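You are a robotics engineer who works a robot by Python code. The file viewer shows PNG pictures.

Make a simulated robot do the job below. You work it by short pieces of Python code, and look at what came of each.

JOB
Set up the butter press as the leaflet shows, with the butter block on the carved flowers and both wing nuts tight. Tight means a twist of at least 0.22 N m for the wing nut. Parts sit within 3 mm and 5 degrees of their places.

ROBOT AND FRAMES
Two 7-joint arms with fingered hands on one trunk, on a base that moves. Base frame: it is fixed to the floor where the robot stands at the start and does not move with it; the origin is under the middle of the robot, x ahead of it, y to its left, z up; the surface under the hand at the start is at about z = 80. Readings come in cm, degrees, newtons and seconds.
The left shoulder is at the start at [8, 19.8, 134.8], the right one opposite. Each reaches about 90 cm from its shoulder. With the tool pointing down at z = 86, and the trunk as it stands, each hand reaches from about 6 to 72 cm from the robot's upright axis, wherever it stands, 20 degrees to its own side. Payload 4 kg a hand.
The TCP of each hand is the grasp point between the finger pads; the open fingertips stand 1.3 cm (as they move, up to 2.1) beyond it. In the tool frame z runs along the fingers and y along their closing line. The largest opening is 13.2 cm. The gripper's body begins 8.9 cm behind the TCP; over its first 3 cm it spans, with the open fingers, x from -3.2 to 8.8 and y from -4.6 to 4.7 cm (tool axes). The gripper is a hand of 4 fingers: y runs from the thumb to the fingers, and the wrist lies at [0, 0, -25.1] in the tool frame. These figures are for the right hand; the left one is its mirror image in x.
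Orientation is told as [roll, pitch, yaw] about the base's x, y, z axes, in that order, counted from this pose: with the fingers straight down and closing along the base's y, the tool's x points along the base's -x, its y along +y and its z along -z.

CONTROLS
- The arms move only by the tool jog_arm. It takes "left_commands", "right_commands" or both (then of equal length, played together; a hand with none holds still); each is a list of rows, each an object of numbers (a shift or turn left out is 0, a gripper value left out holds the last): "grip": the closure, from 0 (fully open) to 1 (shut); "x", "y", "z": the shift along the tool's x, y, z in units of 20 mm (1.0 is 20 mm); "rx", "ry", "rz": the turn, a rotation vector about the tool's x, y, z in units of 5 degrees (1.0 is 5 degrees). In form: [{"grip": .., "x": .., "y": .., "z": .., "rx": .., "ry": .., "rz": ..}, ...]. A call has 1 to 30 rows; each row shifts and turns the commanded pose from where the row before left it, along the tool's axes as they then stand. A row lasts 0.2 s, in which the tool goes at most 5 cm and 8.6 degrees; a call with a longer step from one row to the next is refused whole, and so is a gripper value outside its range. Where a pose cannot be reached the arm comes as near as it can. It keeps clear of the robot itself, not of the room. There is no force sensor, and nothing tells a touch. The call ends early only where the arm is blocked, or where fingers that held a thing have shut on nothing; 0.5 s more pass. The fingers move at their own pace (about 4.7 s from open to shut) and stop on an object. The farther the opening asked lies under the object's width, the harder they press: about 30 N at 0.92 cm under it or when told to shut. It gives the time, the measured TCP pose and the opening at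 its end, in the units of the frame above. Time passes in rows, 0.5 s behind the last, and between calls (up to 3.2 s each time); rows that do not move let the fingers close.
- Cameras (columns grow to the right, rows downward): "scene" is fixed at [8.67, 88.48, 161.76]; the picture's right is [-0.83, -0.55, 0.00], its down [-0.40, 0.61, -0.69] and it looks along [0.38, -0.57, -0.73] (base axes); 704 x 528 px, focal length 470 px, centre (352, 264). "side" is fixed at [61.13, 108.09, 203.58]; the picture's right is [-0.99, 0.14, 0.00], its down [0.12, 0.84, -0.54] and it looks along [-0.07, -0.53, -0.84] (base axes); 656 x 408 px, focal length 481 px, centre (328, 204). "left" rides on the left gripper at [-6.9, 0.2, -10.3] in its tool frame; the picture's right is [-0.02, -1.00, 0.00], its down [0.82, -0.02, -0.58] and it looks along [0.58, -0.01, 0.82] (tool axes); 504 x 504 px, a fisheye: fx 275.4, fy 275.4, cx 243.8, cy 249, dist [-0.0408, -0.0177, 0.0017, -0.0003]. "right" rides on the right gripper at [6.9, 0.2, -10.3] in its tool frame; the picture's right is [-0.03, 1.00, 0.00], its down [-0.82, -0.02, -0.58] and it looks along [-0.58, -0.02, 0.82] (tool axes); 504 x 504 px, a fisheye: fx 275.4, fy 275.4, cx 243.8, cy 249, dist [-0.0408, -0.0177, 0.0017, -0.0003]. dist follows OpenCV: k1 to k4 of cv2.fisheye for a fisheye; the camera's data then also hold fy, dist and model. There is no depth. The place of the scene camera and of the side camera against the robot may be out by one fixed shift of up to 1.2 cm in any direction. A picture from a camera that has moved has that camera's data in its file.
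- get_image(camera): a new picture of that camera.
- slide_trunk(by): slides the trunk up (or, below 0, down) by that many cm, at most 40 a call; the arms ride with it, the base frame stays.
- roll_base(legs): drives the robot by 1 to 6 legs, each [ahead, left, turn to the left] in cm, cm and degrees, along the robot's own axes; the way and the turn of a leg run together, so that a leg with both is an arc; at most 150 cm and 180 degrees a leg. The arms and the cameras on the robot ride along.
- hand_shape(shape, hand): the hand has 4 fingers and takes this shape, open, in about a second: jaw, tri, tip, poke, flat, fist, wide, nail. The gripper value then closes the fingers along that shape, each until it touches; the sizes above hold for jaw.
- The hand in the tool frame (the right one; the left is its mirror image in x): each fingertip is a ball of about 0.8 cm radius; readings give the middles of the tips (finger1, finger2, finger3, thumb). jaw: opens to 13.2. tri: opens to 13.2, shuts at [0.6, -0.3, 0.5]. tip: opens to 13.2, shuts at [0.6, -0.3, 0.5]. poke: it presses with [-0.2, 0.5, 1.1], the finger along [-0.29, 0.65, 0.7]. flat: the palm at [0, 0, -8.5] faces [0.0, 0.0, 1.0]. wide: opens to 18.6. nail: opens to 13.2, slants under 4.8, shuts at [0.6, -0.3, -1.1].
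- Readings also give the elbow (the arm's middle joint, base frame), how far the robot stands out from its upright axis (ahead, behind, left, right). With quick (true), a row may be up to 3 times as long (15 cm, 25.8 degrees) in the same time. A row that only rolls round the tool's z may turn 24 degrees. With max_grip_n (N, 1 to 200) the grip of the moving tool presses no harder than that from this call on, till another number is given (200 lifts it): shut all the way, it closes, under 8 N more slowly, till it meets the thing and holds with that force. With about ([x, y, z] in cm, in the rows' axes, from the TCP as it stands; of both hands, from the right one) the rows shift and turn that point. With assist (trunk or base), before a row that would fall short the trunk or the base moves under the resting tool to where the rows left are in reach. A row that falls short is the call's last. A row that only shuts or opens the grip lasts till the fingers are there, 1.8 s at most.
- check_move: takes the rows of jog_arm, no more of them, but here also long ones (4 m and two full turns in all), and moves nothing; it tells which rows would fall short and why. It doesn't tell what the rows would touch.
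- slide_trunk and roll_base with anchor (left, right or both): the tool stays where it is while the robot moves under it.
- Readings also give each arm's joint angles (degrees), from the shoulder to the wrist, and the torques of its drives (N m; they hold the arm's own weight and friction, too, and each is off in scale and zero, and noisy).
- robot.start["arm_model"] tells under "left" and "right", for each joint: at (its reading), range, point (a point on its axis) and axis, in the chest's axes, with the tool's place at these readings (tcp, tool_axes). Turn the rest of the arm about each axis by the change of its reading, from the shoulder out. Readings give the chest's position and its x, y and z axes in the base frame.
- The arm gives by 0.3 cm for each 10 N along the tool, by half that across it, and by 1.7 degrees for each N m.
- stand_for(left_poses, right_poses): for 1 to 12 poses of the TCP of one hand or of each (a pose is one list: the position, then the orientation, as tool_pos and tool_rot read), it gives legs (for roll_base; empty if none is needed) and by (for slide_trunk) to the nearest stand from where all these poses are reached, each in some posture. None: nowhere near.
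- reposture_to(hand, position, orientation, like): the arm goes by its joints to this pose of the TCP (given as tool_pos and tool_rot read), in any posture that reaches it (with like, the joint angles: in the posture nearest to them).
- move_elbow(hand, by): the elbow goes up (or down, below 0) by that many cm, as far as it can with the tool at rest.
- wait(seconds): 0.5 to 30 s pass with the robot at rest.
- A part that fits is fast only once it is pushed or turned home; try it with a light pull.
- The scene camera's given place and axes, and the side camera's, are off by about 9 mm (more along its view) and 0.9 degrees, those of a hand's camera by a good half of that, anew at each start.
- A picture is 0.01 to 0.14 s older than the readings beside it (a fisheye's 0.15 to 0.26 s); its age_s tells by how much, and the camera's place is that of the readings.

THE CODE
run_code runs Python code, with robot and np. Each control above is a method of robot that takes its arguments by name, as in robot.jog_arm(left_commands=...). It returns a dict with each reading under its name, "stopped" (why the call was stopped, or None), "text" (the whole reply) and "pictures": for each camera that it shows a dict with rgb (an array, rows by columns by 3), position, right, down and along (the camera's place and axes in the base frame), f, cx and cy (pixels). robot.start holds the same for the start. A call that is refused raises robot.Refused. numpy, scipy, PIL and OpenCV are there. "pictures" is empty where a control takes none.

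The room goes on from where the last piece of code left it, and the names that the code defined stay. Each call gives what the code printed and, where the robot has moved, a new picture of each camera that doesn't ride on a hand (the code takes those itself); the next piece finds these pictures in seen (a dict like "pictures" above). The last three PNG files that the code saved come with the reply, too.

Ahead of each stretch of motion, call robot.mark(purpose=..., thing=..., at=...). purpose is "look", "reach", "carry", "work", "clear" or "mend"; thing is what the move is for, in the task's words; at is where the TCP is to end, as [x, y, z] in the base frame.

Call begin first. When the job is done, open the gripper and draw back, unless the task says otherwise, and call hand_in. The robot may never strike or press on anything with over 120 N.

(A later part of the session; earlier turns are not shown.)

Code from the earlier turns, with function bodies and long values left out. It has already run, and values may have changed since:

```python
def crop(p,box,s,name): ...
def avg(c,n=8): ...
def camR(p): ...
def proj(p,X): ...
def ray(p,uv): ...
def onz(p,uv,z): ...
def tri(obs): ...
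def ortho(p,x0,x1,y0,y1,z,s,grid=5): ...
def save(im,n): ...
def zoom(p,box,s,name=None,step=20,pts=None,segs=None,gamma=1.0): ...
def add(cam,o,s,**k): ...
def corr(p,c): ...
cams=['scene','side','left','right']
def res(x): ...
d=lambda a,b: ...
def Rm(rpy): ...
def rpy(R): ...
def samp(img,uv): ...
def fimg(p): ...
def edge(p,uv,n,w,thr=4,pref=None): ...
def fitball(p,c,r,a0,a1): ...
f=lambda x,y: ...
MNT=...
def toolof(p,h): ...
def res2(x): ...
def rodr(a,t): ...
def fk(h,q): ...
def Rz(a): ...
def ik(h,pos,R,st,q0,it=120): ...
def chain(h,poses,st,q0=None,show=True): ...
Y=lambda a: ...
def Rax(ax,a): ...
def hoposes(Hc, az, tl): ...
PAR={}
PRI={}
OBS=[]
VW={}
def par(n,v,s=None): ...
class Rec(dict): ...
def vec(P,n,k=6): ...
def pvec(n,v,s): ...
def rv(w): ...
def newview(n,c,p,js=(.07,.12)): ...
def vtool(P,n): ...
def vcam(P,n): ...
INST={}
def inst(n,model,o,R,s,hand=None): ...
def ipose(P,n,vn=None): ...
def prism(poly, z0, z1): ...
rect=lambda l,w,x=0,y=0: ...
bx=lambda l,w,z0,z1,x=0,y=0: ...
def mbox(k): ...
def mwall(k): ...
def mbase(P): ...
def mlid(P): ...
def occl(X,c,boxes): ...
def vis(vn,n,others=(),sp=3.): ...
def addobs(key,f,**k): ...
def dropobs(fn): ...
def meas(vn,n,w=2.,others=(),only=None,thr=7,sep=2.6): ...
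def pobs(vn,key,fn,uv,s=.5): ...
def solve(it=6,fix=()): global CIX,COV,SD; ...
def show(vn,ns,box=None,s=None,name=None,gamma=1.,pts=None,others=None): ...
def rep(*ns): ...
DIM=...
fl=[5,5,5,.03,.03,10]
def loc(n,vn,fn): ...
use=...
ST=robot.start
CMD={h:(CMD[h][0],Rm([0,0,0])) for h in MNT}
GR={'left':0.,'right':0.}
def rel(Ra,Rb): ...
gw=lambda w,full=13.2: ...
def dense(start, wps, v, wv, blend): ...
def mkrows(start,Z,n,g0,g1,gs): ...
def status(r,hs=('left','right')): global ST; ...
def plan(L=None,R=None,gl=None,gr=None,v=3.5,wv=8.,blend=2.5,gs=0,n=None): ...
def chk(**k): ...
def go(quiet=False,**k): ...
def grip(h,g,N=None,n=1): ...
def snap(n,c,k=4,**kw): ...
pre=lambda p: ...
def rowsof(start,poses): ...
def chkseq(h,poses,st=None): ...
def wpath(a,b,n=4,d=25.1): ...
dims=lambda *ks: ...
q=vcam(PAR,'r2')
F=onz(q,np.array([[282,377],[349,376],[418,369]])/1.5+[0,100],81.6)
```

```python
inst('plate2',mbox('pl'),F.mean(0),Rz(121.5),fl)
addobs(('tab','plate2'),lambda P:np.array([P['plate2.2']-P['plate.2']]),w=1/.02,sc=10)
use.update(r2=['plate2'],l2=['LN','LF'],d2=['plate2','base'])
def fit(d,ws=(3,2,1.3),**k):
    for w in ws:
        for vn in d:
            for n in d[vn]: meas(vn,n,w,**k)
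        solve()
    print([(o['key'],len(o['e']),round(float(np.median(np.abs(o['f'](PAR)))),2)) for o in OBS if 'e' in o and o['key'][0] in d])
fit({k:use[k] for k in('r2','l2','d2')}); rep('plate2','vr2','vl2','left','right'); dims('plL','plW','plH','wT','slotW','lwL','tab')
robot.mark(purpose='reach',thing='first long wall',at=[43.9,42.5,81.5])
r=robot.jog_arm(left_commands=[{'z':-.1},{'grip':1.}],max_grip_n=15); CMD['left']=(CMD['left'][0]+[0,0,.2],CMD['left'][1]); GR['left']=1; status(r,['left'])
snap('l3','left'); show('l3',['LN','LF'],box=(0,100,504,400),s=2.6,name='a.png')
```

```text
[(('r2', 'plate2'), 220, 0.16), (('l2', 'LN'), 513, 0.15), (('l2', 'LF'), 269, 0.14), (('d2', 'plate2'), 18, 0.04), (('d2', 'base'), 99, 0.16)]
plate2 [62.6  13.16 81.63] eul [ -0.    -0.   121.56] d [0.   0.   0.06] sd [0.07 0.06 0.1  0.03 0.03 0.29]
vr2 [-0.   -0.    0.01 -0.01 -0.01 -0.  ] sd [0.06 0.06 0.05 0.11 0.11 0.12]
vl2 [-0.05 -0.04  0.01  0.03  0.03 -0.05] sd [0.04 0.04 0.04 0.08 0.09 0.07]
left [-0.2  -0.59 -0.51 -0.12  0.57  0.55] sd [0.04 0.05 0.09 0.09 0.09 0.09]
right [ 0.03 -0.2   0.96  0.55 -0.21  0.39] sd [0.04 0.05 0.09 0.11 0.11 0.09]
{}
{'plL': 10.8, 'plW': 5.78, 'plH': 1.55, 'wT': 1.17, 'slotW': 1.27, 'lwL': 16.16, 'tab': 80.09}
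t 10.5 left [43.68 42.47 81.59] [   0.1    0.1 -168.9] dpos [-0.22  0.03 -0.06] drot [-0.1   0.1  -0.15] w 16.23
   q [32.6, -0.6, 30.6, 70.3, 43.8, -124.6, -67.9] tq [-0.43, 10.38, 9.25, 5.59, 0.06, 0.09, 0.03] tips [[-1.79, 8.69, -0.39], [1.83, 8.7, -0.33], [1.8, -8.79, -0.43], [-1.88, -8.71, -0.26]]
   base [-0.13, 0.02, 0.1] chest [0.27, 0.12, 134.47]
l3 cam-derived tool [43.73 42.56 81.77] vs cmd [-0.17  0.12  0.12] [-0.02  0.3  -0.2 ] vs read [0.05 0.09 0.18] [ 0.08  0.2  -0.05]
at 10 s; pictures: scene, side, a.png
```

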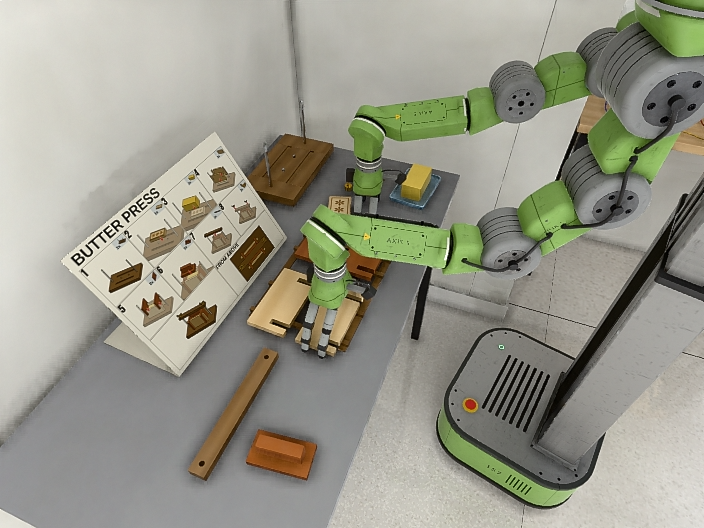

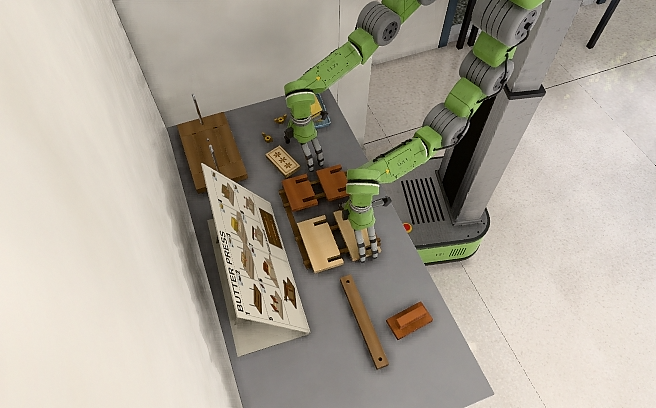

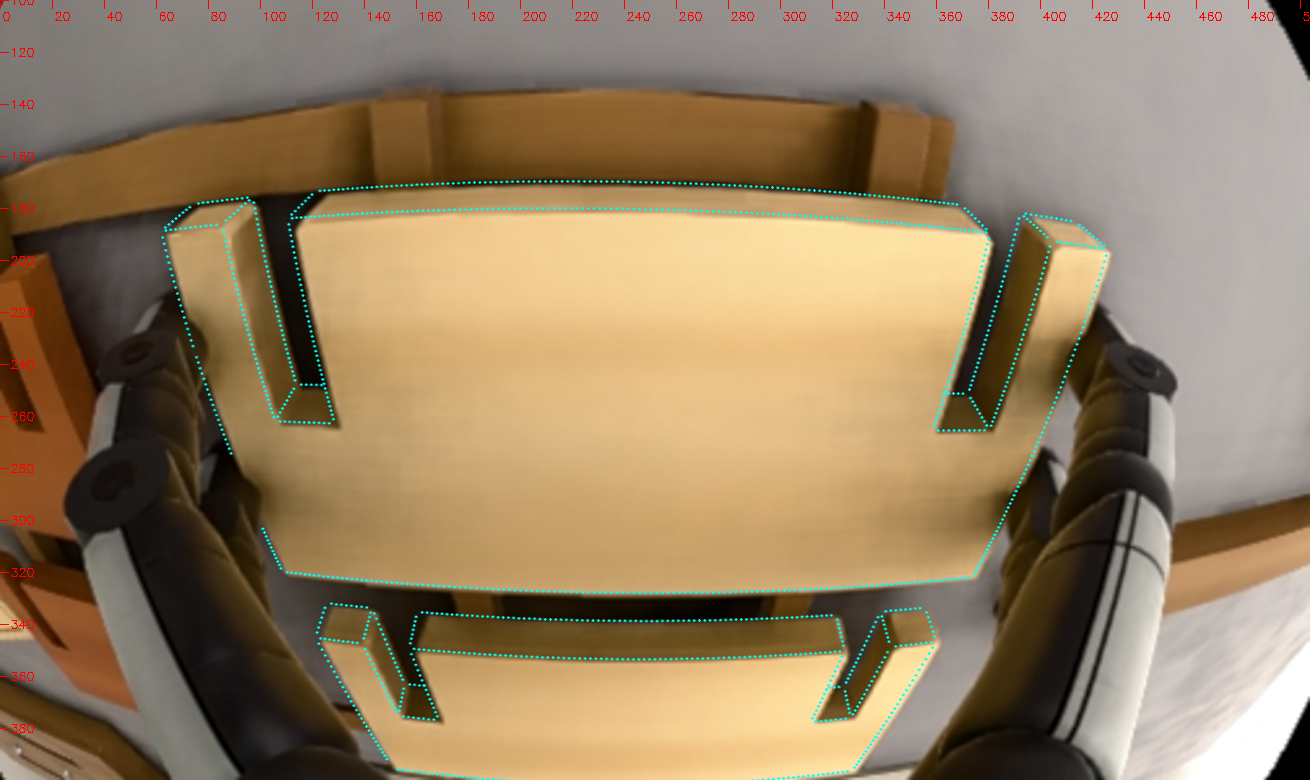

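```python
up=lambda h,dz:(CMD[h][0]+[0,0,dz],CMD[h][1])
mv=dict(L=[up('left',3.5),([56.5,40,88],Y(-150))],R=[up('right',5),([56.5,11.3,87.5],Y(121.6))],gr=gw(8.2),gs=.3)
r=chk(**mv); assert 'every row' in r['text']
robot.mark(purpose='mend',thing='carved plate, which has shifted',at=[56.5,11.3,87.5])
r=go(**mv); GR['right']=gw(8.2)
snap('l4','left',2); snap('r4','right',2)
save(np.hstack([show('l4',[],box=(0,0,504,504),s=1.5),show('r4',['plate2','SF','SN'],box=(0,0,504,504),s=1.5,gamma=.7)]),'a.png')
```

```text
16 rows: every row is in reach
left fingertips at the last pose, as now bent (base frame): [[59.2, 31.6, 88.3], [62.3, 33.4, 88.3], [53.6, 48.5, 88.3], [50.5, 46.7, 88.2]]
right fingertips at the last pose, as now bent (base frame): [[51.4, 6.1, 87.1], [49.5, 9.1, 87.1], [61.2, 16.4, 87.1], [63.2, 13.4, 87.2]]
t 14.1 left [56.4  40.03 87.94] [   0.     0.3 -150.2] dpos [-0.1   0.03 -0.06] drot [-0.   0.3  0.2] w 16.14
   q [22.6, 20.9, 30.9, 49.0, 43.8, -124.9, -39.0] tq [-0.16, 17.18, 12.0, 7.22, 0.02, 0.06, -0.02] tips [[-1.78, 8.78, -0.4], [1.78, 8.81, -0.41], [1.81, -8.69, -0.4], [-1.88, -8.71, -0.26]]
t 14.1 right [56.4  11.29 87.61] [  0.1   0.  121.7] dpos [-0.1  -0.01  0.11] drot [-0.1  0.  -0.1] w 8.21
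   q [-32.6, 36.0, 34.0, 16.5, 147.1, 104.5, -31.9] tq [-1.99, 21.59, 16.62, 6.06, 0.32, 0.14, -0.2] tips [[1.84, 4.87, 0.6], [-1.79, 4.9, 0.6], [-1.83, -4.93, 0.59], [1.81, -4.85, 0.63]]
   base [-0.13, 0.02, 0.1] chest [0.45, 0.11, 134.41]
l4 cam-derived tool [56.41 39.95 87.87] vs cmd [-0.09 -0.05 -0.13] [0.06 0.21 0.19] vs read [ 0.01 -0.08 -0.07] [ 0.06 -0.09 -0.01]
r4 cam-derived tool [56.36 11.18 87.51] vs cmd [-0.14 -0.12  0.01] [-0.09  0.07 -0.17] vs read [-0.04 -0.11 -0.1 ] [ 0.01  0.07 -0.07]
at 14 s; pictures: scene, side, a.png
```

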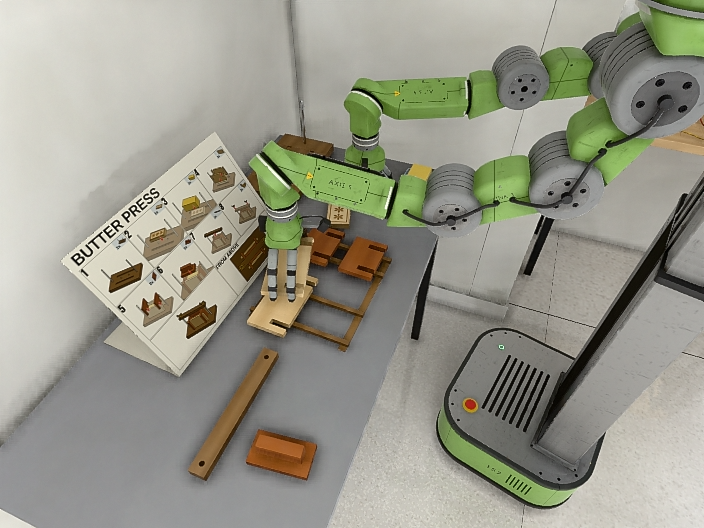

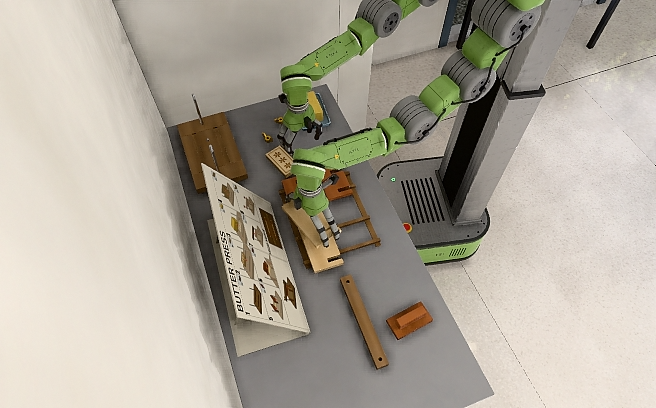

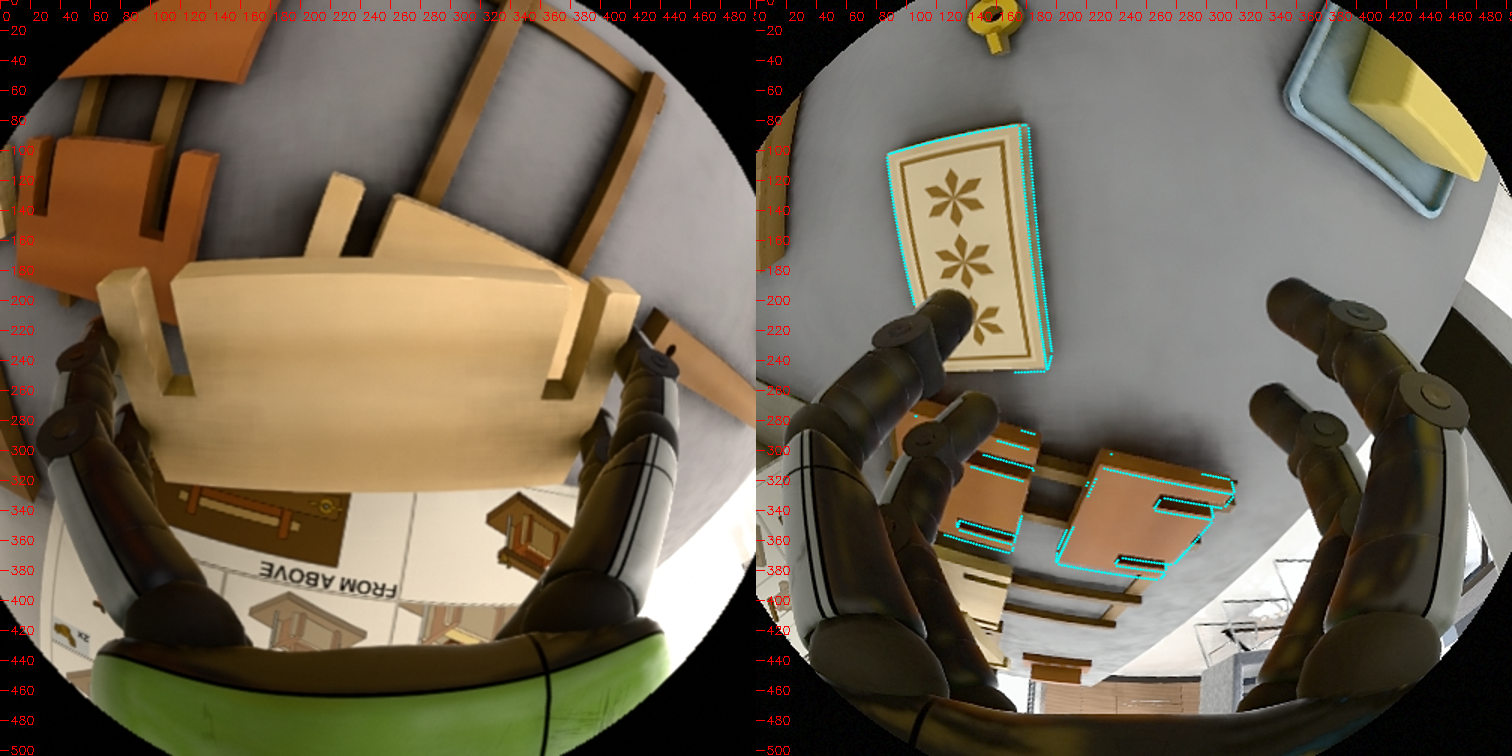

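```python
use.update(r4=['plate2','SN']); fit({'r4':use['r4']}); rep('plate2','right','vr4')
robot.mark(purpose='reach',thing='carved plate, from a stand that also reaches the press',at=[56.5,11.3,87.5])
r=robot.roll_base(legs=[[23.1,14.3,-4.1]],anchor='both'); status(r); print(r['text'][:200])
snap('r5','right'); show('r5',['plate2','SF','SN'],box=(0,0,504,504),s=1.8,gamma=.7,name='a.png')
```

```text
[(('r4', 'plate2'), 175, 0.11), (('r4', 'SN'), 134, 0.12)]
plate2 [62.64 13.2  81.59] eul [ -0.     0.   121.45] d [ 0.   -0.   -0.05] sd [0.04 0.04 0.1  0.03 0.03 0.17]
right [ 0.02 -0.22  0.97  0.44 -0.18  0.37] sd [0.04 0.05 0.08 0.09 0.1  0.09]
vr4 [-0.04  0.03  0.11  0.1   0.06  0.01] sd [0.05 0.04 0.04 0.1  0.1  0.09]
{}
t 19.3 left [56.16 40.05 87.98] [  -0.2    0.1 -150.1] dpos [-0.34  0.05 -0.02] drot [0.2 0.1 0.1] w 16.14
   q [21.8, -36.0, 55.0, 91.1, 55.2, -142.1, -23.1] tq [-0.34, 5.42, 9.26, 6.35, -0.04, 0.08, 0.06] tips [[-1.78, 8.78, -0.4], [1.78, 8.81, -0.41], [1.81, -8.69, -0.4], [-1.88, -8.71, -0.26]]
t 19.3 right [56.12 11.21 87.73] [ -0.1   0.1 122. ] dpos [-0.38 -0.09  0.23] drot [ 0.1  0.1 -0.4] w 8.21
   q [-37.4, -35.3, 81.9, 52.1, 137.6, 122.2, -39.9] tq [-1.26, 9.16, 15.47, 6.58, 0.24, 0.01, -0.17] tips [[1.84, 4.87, 0.6], [-1.79, 4.9, 0.6], [-1.83, -4.93, 0.59], [1.81, -4.85, 0.63]]
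   base [19.51, 11.46, -3.3] chest [19.76, 11.46, 134.39]
t: 19.3
left_tool_pos: [56.16, 40.05, 87.98]
left_tool_rot: [-0.2, 0.1, -150.1]
left_gripper_width: 16.14
left_shape: wide
left_fingertips: [[-1.78, 8.78, -0.4], [1.78, 8.81, -0.41], [1.81, -8.69, -0.
r5 cam-derived tool [56.07 11.26 87.78] vs cmd [-0.43 -0.04  0.28] [ 0.    0.1  -0.25] vs read [-0.05  0.05  0.05] [-0.1  -0.    0.15]
at 19 s; pictures: scene, side, a.png
```

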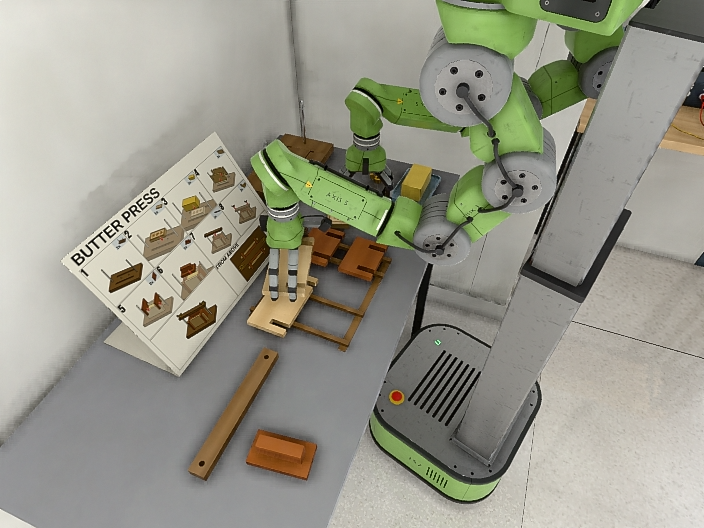

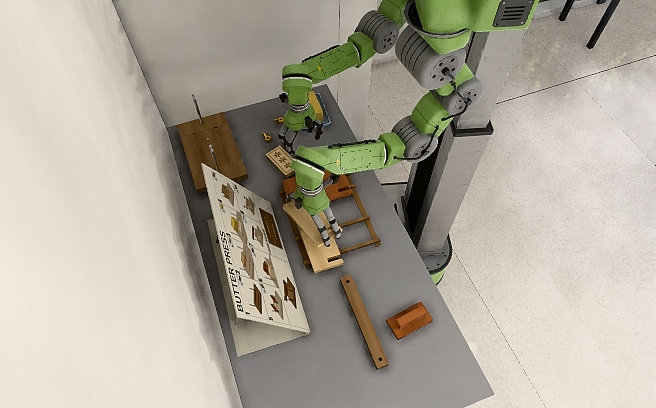

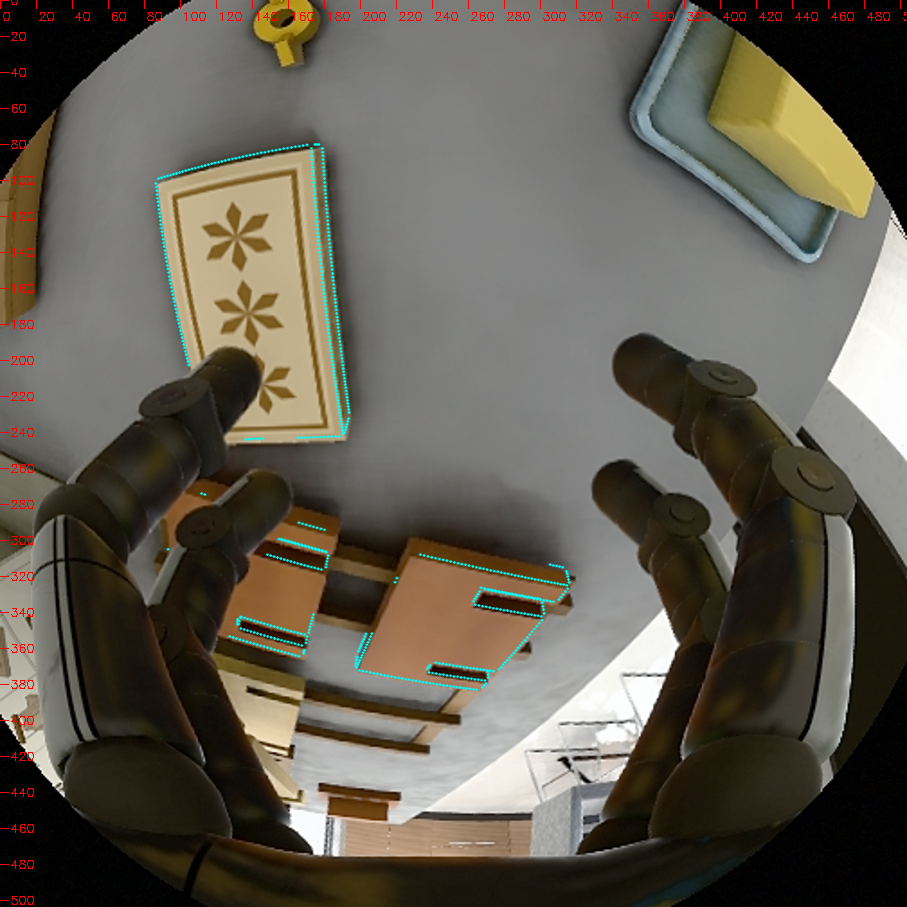

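```python
print(ST['text'][-700:]); print(ST['stopped'])
for h in MNT: CMD[h]=(np.array(ST[h+'_tool_pos']),Y(ST[h+'_tool_rot'][2]))
for dz in (0,-6,-10):
  for ps in ([([75,8,92],Y(104)),([84.6,7.2,84],Y(104))],[([75,8,92],Y(104)),([88.4,7,99],Y(104)),([88.4,7,89],Y(104))],[([75,8,92],Y(104)),([87.5,-4.6,99],Y(104)),([87.5,-4.6,95],Y(104))]):
    print(dz,chkseq('right',[(np.array(p)-[0,0,dz],R) for p,R in ps]))
```

```text
.08, 0.06]
left_elbow: [27.66, 30.22, 106.17]
right_tool_pos: [56.12, 11.21, 87.73]
right_tool_rot: [-0.1, 0.1, 122.0]
right_gripper_width: 8.21
right_shape: jaw
right_fingertips: [[1.84, 4.87, 0.6], [-1.79, 4.9, 0.6], [-1.83, -4.93, 0.59], [1.81, -4.85, 0.63]]
right_joint angles: [-37.4, -35.3, 81.9, 52.1, 137.6, 122.2, -39.9]
right_joint torques: [-1.26, 9.16, 15.47, 6.58, 0.24, 0.01, -0.17]
right_elbow: [30.45, -6.0, 112.05]
trunk travel left (down, up): [-75.4, 8.6]
robot x, y, heading: [19.51, 11.46, -3.3]
stands out: [44.1, 27.5, 40.2, 33.9]
chest position: [19.76, 11.46, 134.39]
chest axes: [[0.9984, -0.0567, -0.0009], [0.0567, 0.9984, -0.0003], [0.0009, 0.0003, 1.0]]
cut short: leg 1
None
0 ['right hand would fall short: row 2 (row 2: the arm is stretched; short by 0.7 cm and 0.0 degrees; the last pose is in reach with the trunk moved by -5.0 cm; with assist the robot looks for a place from which the rows are in reach)']
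0 ['right hand would fall short: row 3 (row 3: the arm is stretched; short by 8.1 cm and 0.0 degrees; the last pose is in reach with the trunk moved by -10.0 cm; with assist the robot looks for a place from which the rows are in reach)']
0 ['every row is in reach']
-6 ['every row is in reach']
-6 ['right hand would fall short: row 3 (row 3: the arm is stretched; short by 2.1 cm and 0.0 degrees; the last pose is in reach with the trunk moved by -5.0 cm; with assist the robot looks for a place from which the rows are in reach)']
-6 ['every row is in reach']
-10 ['every row is in reach']
-10 ['every row is in reach']
-10 ['every row is in reach']
at 19 s; pictures: scene, side
```

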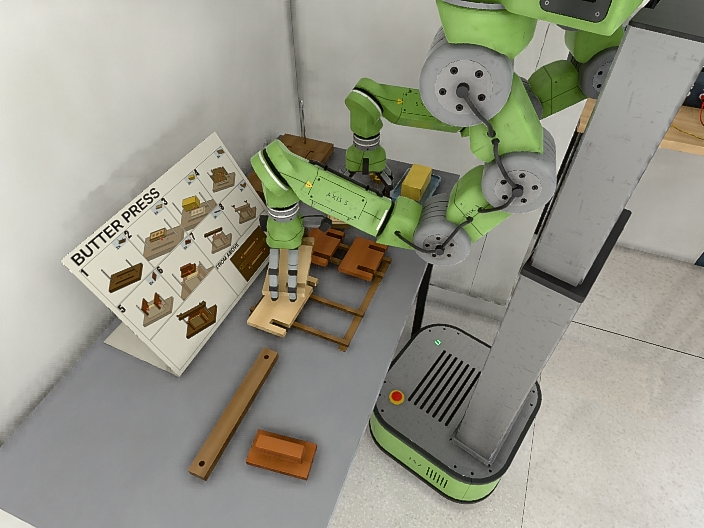

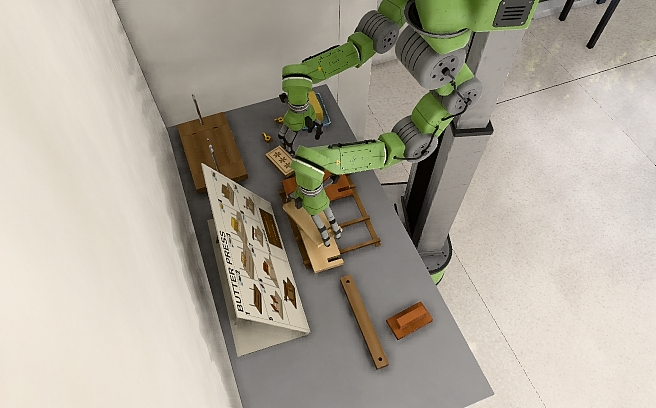

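```python
robot.mark(purpose='reach',thing='carved plate',at=[62.0,14.2,81.6])
r=robot.roll_base(legs=[[4.0,2.2,0]])
for h in MNT: CMD[h]=(np.array(r[h+'_tool_pos']),Y(r[h+'_tool_rot'][2]))
status(r); print(r['text'][-120:])
snap('r6','right',js=(.4,.4)); fit({'r6':['plate2','SN']},ws=(8,4,2,1.3)); rep('vr6','plate2')
show('r6',['plate2','SF','SN'],box=(0,0,504,504),s=1.8,gamma=.7,name='a.png')
```

```text
t 20.9 left [60.57 41.97 87.85] [  -0.4   -0.1 -150. ] dpos [0. 0. 0.] drot [ 0.4 -0.1  0. ] w 16.12
   q [21.8, -36.0, 55.0, 91.0, 55.3, -142.1, -23.0] tq [0.34, 4.25, 9.43, 6.99, 0.07, -0.12, -0.02] tips [[-1.78, 8.78, -0.4], [1.78, 8.81, -0.41], [1.81, -8.69, -0.4], [-1.88, -8.71, -0.26]]
t 20.9 right [60.52 13.36 87.66] [  0.1   0.2 122. ] dpos [0. 0. 0.] drot [-0.1  0.2  0. ] w 8.21
   q [-37.4, -35.3, 81.9, 52.1, 137.6, 122.3, -39.9] tq [-2.54, 7.68, 15.44, 7.79, 0.05, 0.18, -0.15] tips [[1.84, 4.87, 0.6], [-1.79, 4.9, 0.6], [-1.83, -4.93, 0.59], [1.81, -4.85, 0.63]]
   base [23.82, 13.65, -3.1] chest [24.16, 13.58, 134.42]
ition: [24.16, 13.58, 134.42]
chest axes: [[0.9984, -0.0567, -0.0036], [0.0567, 0.9984, -0.0021], [0.0037, 0.0019, 1.0]]
r6 cam-derived tool [60.45 13.4  87.55] vs cmd [-0.07  0.04 -0.11] [-0.1   0.02  0.1 ] vs read [-0.07  0.04 -0.11] [-0.   -0.18  0.1 ]
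[(('r6', 'plate2'), 154, 0.11), (('r6', 'SN'), 131, 0.1)]
vr6 [-0.19 -0.3   0.04 -0.05 -0.03  0.06] sd [0.05 0.05 0.05 0.17 0.16 0.1 ]
plate2 [62.64 13.19 81.59] eul [ -0.     0.   121.47] d [-0.   -0.   -0.03] sd [0.04 0.04 0.1  0.03 0.03 0.15]
{}
at 21 s; pictures: scene, side, a.png
```

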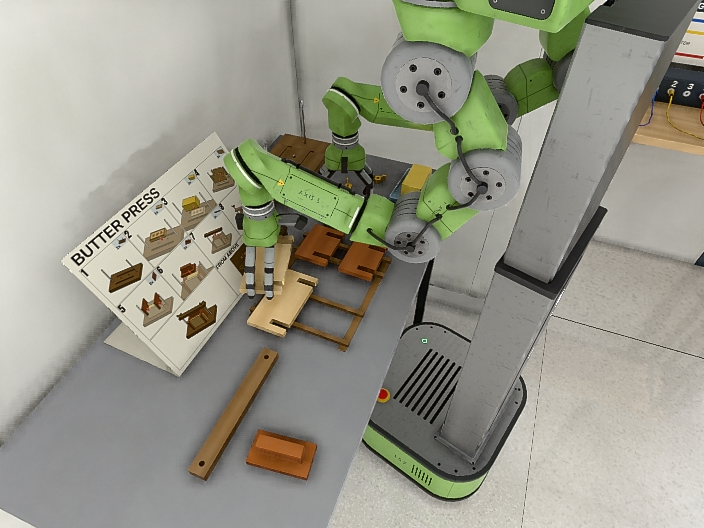

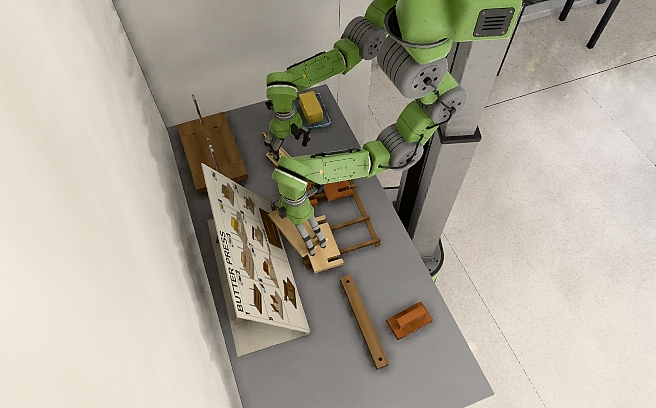

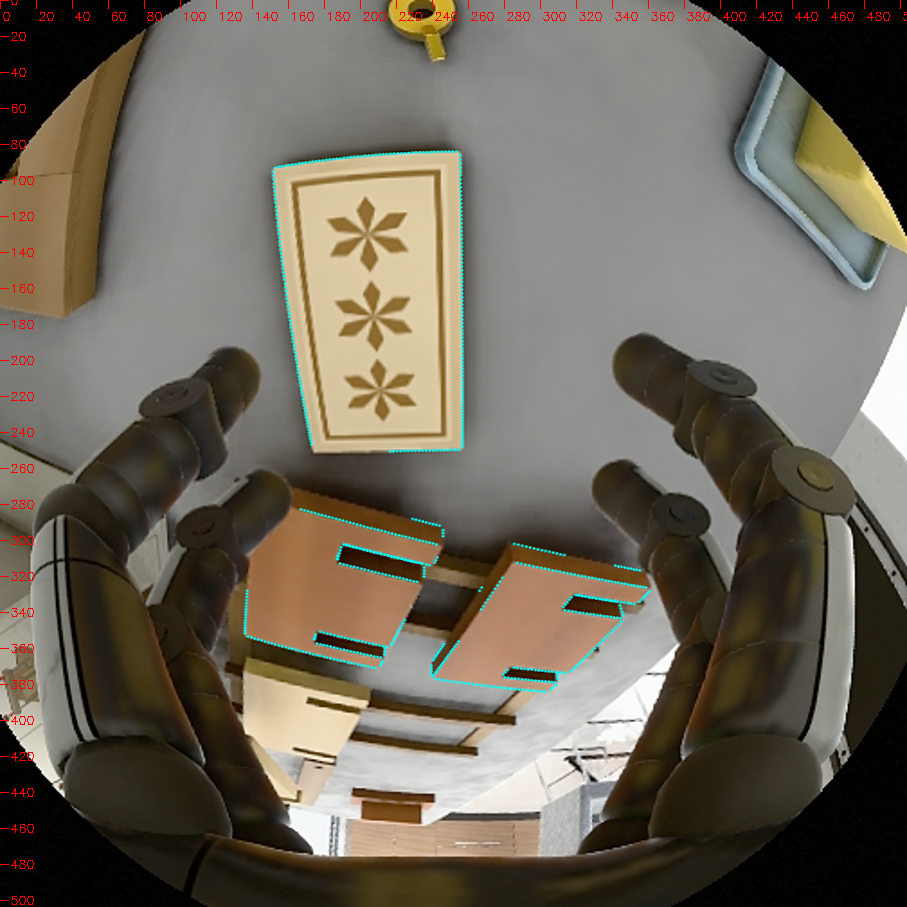

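```python
pvec('odo',np.zeros(6),[.5,.5,.1,.1,.1,.3]); OC=np.array([65,10,90.])
def vtool(P,n):
    o,R=VW[n]['T']; j=vec(P,'v'+n)
    if VW[n].get('odo'):
        k=vec(P,VW[n]['odo']); Q=rv(k[3:]); o=OC+Q@(o-OC)+k[:3]; R=Q@R
    return o+j[:3],rv(j[3:])@R
ODO='odo'
def snap(n,c,k=4,js=(.07,.1)):
    p=avg(c,k); newview(n,c,p,js=js); v=VW[n]; v['cmd']=dict(CMD); v['st']=ST
    if c in MNT:
        o,R=v['T']; v['T']=((o+ST[c+'_tool_pos'])/2,R@rv(rel(R,Rm(ST[c+'_tool_rot']))/2)); v['odo']=ODO
    return p
dropobs(lambda k:k[0]=='r6'); snap('r6','right'); PAR['odo.0']=-.2; PAR['odo.1']=-.3; fit({'r6':['plate2','SN']}); rep('odo','vr6')
def tocmd(vn,p,R):
    o,Q=vtool(PAR,vn); c,Rc=VW[vn]['cmd'][VW[vn]['c']]; return np.array(p,float)-(o-c),Rc@Q.T@R
o,R=ipose(PAR,'plate2'); g=o+1.1*R[:,0]; g[2]=PAR['tab']+1.58
gp=tocmd('r6',g,Y(121.5)); print(gp[0],rpy(gp[1]))
r=go(R=[(gp[0]+[0,0,3.5],gp[1]),gp],v=1.8)
snap('r7','right'); show('r7',['plate2','SF','SN'],box=(0,0,504,504),s=1.8,gamma=.7,name='a.png')
```

```text
[(('r6', 'plate2'), 155, 0.12), (('r6', 'SN'), 143, 0.1)]
odo [-0.22 -0.27 -0.01  0.    0.    0.02] sd [0.09 0.08 0.06 0.09 0.09 0.13]
vr6 [-0.   -0.01 -0.    0.    0.    0.  ] sd [0.07 0.07 0.06 0.09 0.09 0.1 ]
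{}
[62.33 14.39 81.7 ] [ -0.1   -0.1  121.53]
t 22.8 right [62.05 14.13 81.54] [ -0.3   0.1 121.4] dpos [-0.28 -0.26 -0.16] drot [0.2  0.2  0.13] w 8.22
   q [-37.1, -25.4, 69.2, 47.7, 143.7, 111.1, -33.7] tq [-0.94, 10.13, 15.49, 6.7, 0.07, 0.22, -0.3] tips [[1.84, 4.87, 0.6], [-1.79, 4.9, 0.6], [-1.83, -4.93, 0.59], [1.81, -4.85, 0.63]]
   base [23.79, 13.64, -3.1] chest [23.84, 13.39, 134.41]
at 23 s; pictures: scene, side, a.png
```

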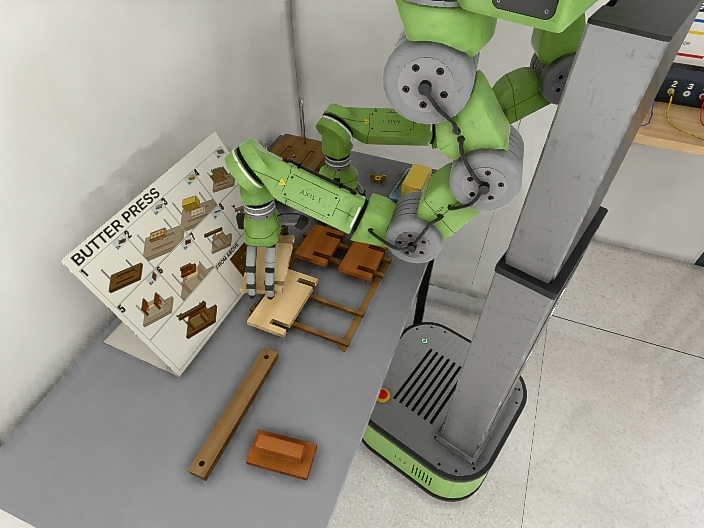

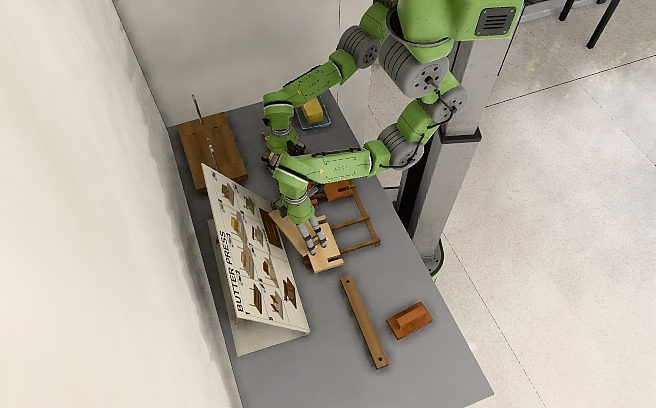

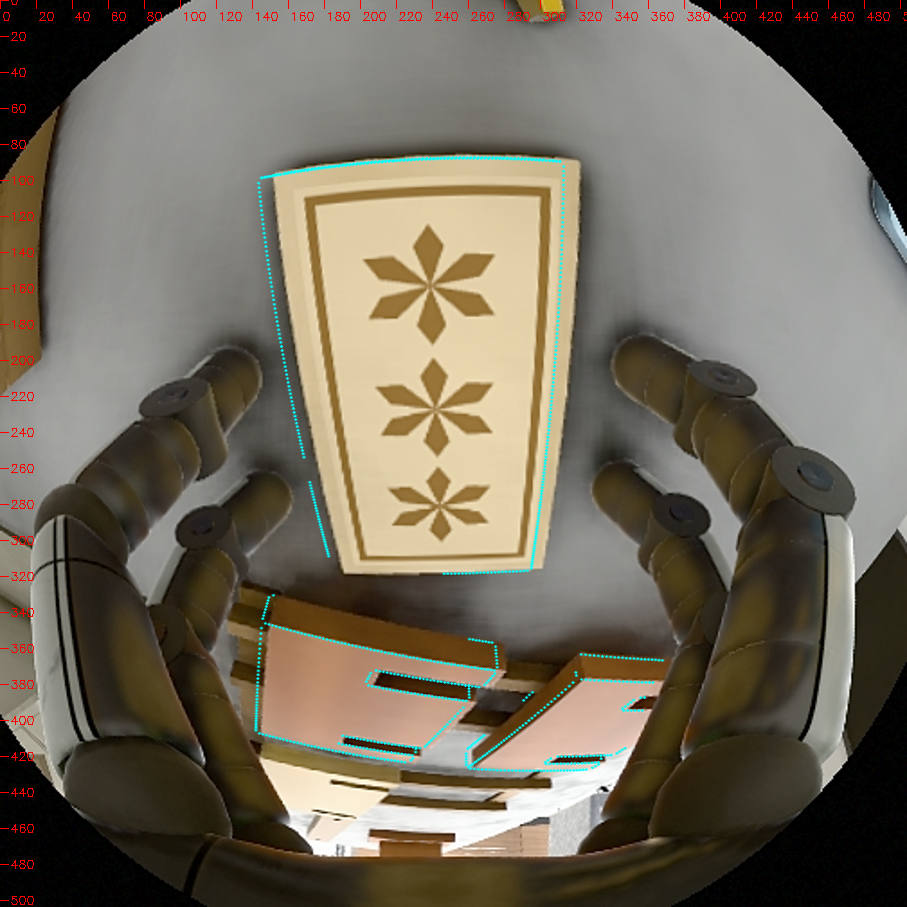

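```python
for i in range(3): PRI[f'vr6.{i}']=(0,.5)
PAR['odo.0']=PAR['odo.1']=0; PAR['vr6.0']=-.22; PAR['vr6.1']=-.27
fit({'r7':['plate2','SF']}); rep('odo','vr7','right'); print(vtool(PAR,'r7')[0],g)
robot.mark(purpose='reach',thing='carved plate',at=list(map(float,g)))
r=grip('right',1,15)
assert 5.2<r['right_gripper_width']<6.1
snap('r8','right')
def hold(n,src,vn,model=None,s=(1,1,1,5,5,5)):
    o,R=ipose(PAR,src,vn) if isinstance(src,str) else src; t,Q=vtool(PAR,vn); inst(n,model or INST[src]['m'],(o-t)@Q,Q.T@R,s,hand=VW[vn]['c'])
hold('plateH','plate2','r8',s=(1,1,.05,.3,.3,5)); fit({'r8':['plateH']},ws=(5,3,1.5)); rep('plateH')
ob,Rb=ipose(PAR,'base'); yb=np.degrees(np.arctan2(Rb[1,0],Rb[0,0])); print(ob,yb)
tgt=ob+Rb@[1.1,7.0,6.5]; print(tgt)
robot.mark(purpose='carry',thing='carved plate',at=list(map(float,ob+Rb@[1.1,0,1.5])))
mv=dict(R=[up('right',4),(tgt,Y(yb))],v=3); r=chk(**mv); assert 'every row' in r['text']
r=go(**mv); snap('r9','right',6); show('r9',['plateH','base'],box=(0,0,504,504),s=2.4,gamma=.7,name='a.png',pts=[ob+Rb@[s*3.5,0,.46] for s in(-1,1)])
```

```text
[(('r7', 'plate2'), 163, 0.14), (('r7', 'SF'), 178, 0.13)]
odo [-0.   -0.06 -0.03 -0.01 -0.01 -0.02] sd [0.09 0.08 0.06 0.08 0.09 0.11]
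vr7 [ 0.    0.   -0.01 -0.03 -0.02  0.  ] sd [0.07 0.07 0.06 0.08 0.09 0.08]
right [ 0.02 -0.22  0.97  0.42 -0.17  0.39] sd [0.03 0.05 0.08 0.08 0.09 0.08]
{}
[62.04 14.08 81.55] [62.07 14.13 81.63]
t 24.8 right [62.06 14.13 81.53] [ -0.3   0.1 121.4] dpos [-0.27 -0.26 -0.17] drot [0.2  0.2  0.13] w 5.28
   q [-37.1, -25.4, 69.2, 47.7, 143.7, 111.1, -33.7] tq [-1.99, 9.55, 15.5, 7.06, 0.23, 0.08, -0.28] tips [[1.82, 3.26, 0.58], [-1.86, 3.42, 0.53], [-1.81, -3.53, 0.45], [1.86, -3.54, 0.41]]
   base [23.79, 13.63, -3.1] chest [23.84, 13.39, 134.41]
[(('r8', 'plateH'), 103, 0.12)]
plateH [ 1.06 -0.04 -0.03] eul [-179.68    0.17  179.9 ] d [-0.04 -0.05 -0.06] sd [0.06 0.03 0.04 0.29 0.26 0.18]
{}
[85.02  6.1  82.79] 103.46274718246333
[77.95  5.54 89.29]
10 rows: every row is in reach
right fingertips at the last pose, as now bent (base frame): [[74.9, 2.9, 88.8], [74.0, 6.3, 88.8], [80.7, 7.9, 88.8], [81.6, 4.4, 88.8]]
t 27.4 right [77.64  5.52 89.31] [  0.3   0.2 103.5] dpos [-0.31 -0.02  0.02] drot [-0.3   0.2  -0.04] w 5.28
   q [-17.9, 3.4, 63.1, 31.0, 138.6, 120.6, -40.2] tq [-2.13, 16.2, 17.25, 7.84, 0.13, 0.01, -0.13] tips [[1.82, 3.26, 0.58], [-1.86, 3.42, 0.53], [-1.81, -3.53, 0.45], [1.86, -3.54, 0.41]]
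   base [23.79, 13.63, -3.1] chest [23.91, 13.4, 134.32]
at 27 s; pictures: scene, side, a.png
```

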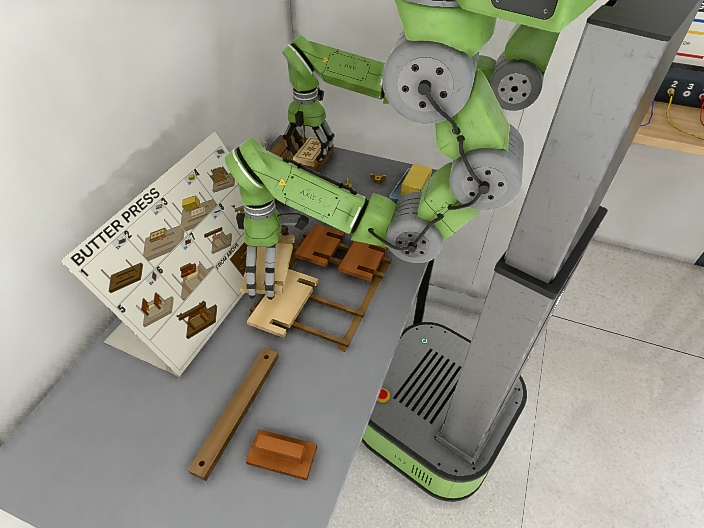

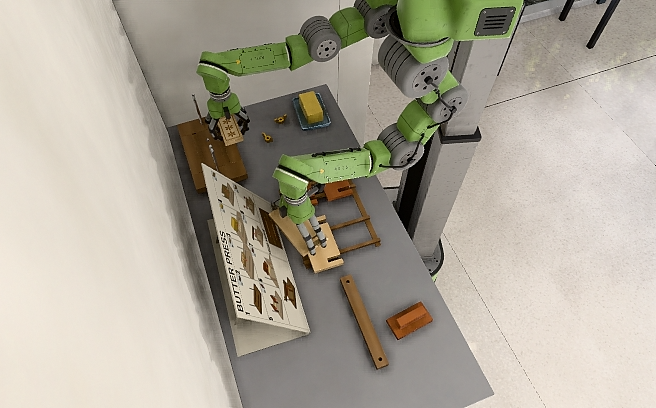

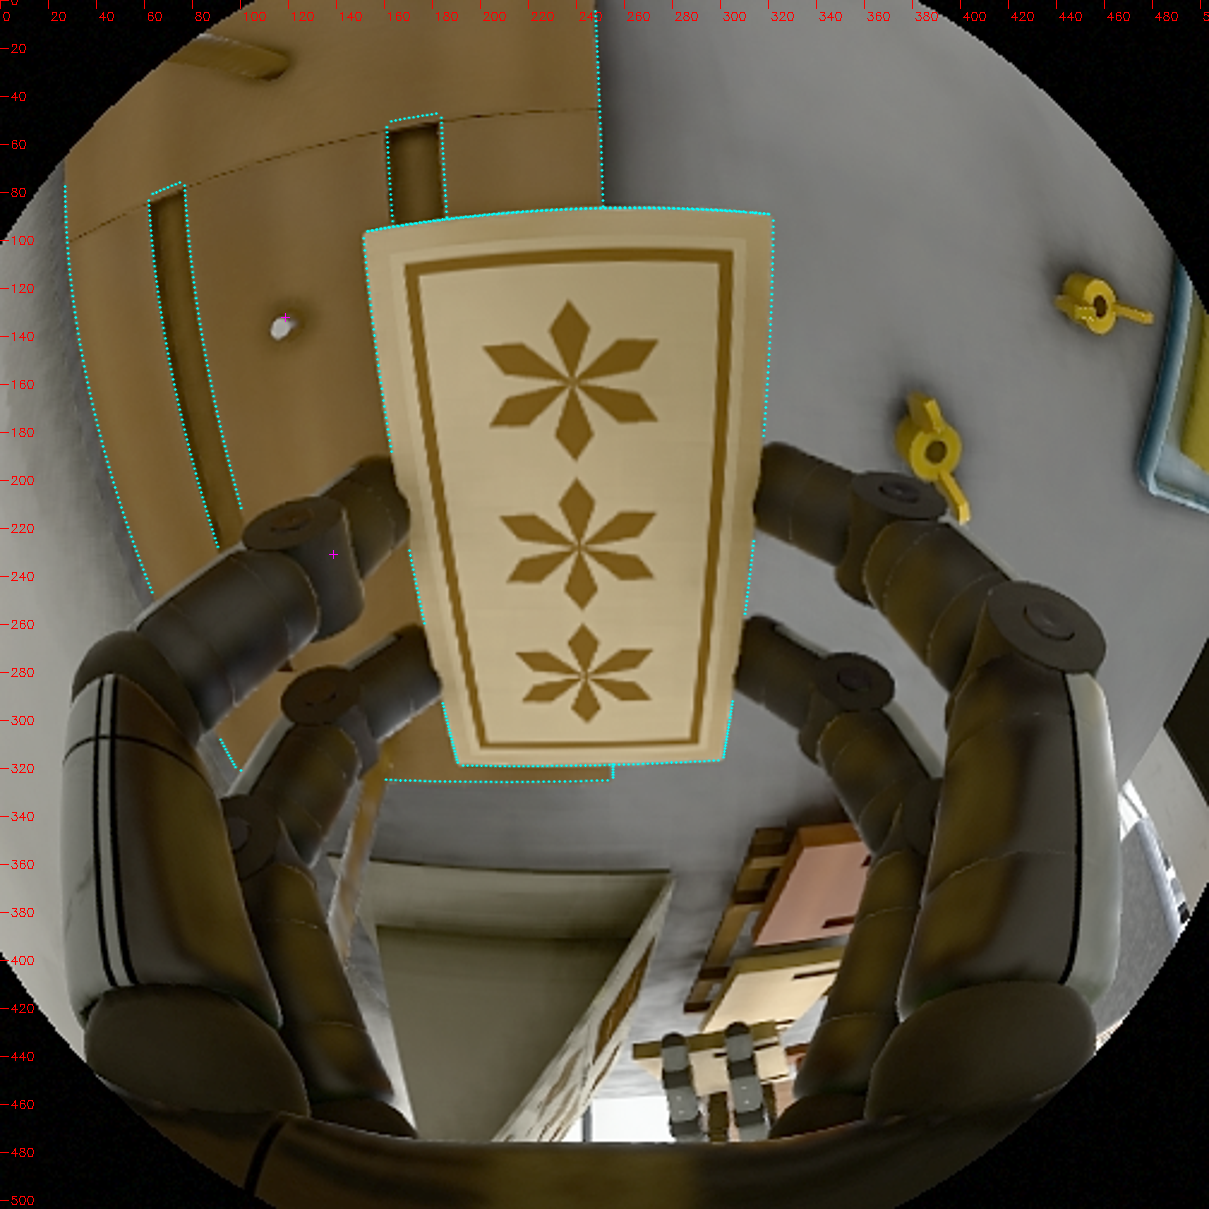

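```python
fit({'r9':['base','plateH']},ws=(5,3,1.5,1.2),others=['plateH']); rep('base','vr9','plateH','odo','right'); dims('baL','baW','baH','grL','grW','grY','pinS','pinH','plL','plW','plH','tab')
ob,Rb=ipose(PAR,'base'); q=vcam(PAR,'r9')
circ=lambda c,r,R=np.eye(3),n=16:[np.array(c)+R@[r*np.cos(a),r*np.sin(a),0] for a in np.linspace(0,2*np.pi,n,endpoint=False)]
show('r9',['plateH','base'],box=(20,0,200,160),s=7,gamma=.7,name='a.png',pts=[ob+Rb@[-3.5,0,z] for z in(0,.6)]+[ob+Rb@[-11,0,z] for z in(0,1,2,3)])
zoom(seen['side'],(180,60,260,170),9,'b.png')
```

```text
[(('r9', 'base'), 238, 0.12), (('r9', 'plateH'), 129, 0.15)]
base [85.02  6.13 82.8 ] eul [  0.     0.01 103.43] d [-0.01 -0.   -0.27] sd [0.07 0.06 0.07 0.03 0.03 0.13]
vr9 [ 0.   -0.07  0.01  0.01 -0.01  0.  ] sd [0.06 0.06 0.05 0.09 0.09 0.09]
plateH [ 1.06 -0.05 -0.03] eul [-179.64    0.21  179.88] d [-0.08 -0.09 -0.09] sd [0.05 0.02 0.04 0.26 0.22 0.14]
odo [-0.01 -0.14 -0.02  0.   -0.02 -0.08] sd [0.07 0.07 0.05 0.08 0.08 0.1 ]
right [ 0.01 -0.23  0.99  0.42 -0.14  0.37] sd [0.03 0.04 0.05 0.07 0.09 0.08]
{}
{'baL': 27.96, 'baW': 16.0, 'baH': 2.73, 'grL': 16.33, 'grW': 1.33, 'grY': 3.62, 'pinS': 3.52, 'pinH': 0.46, 'plL': 10.79, 'plW': 5.78, 'plH': 1.55, 'tab': 80.06}
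at 27 s; pictures: a.png, b.png
```

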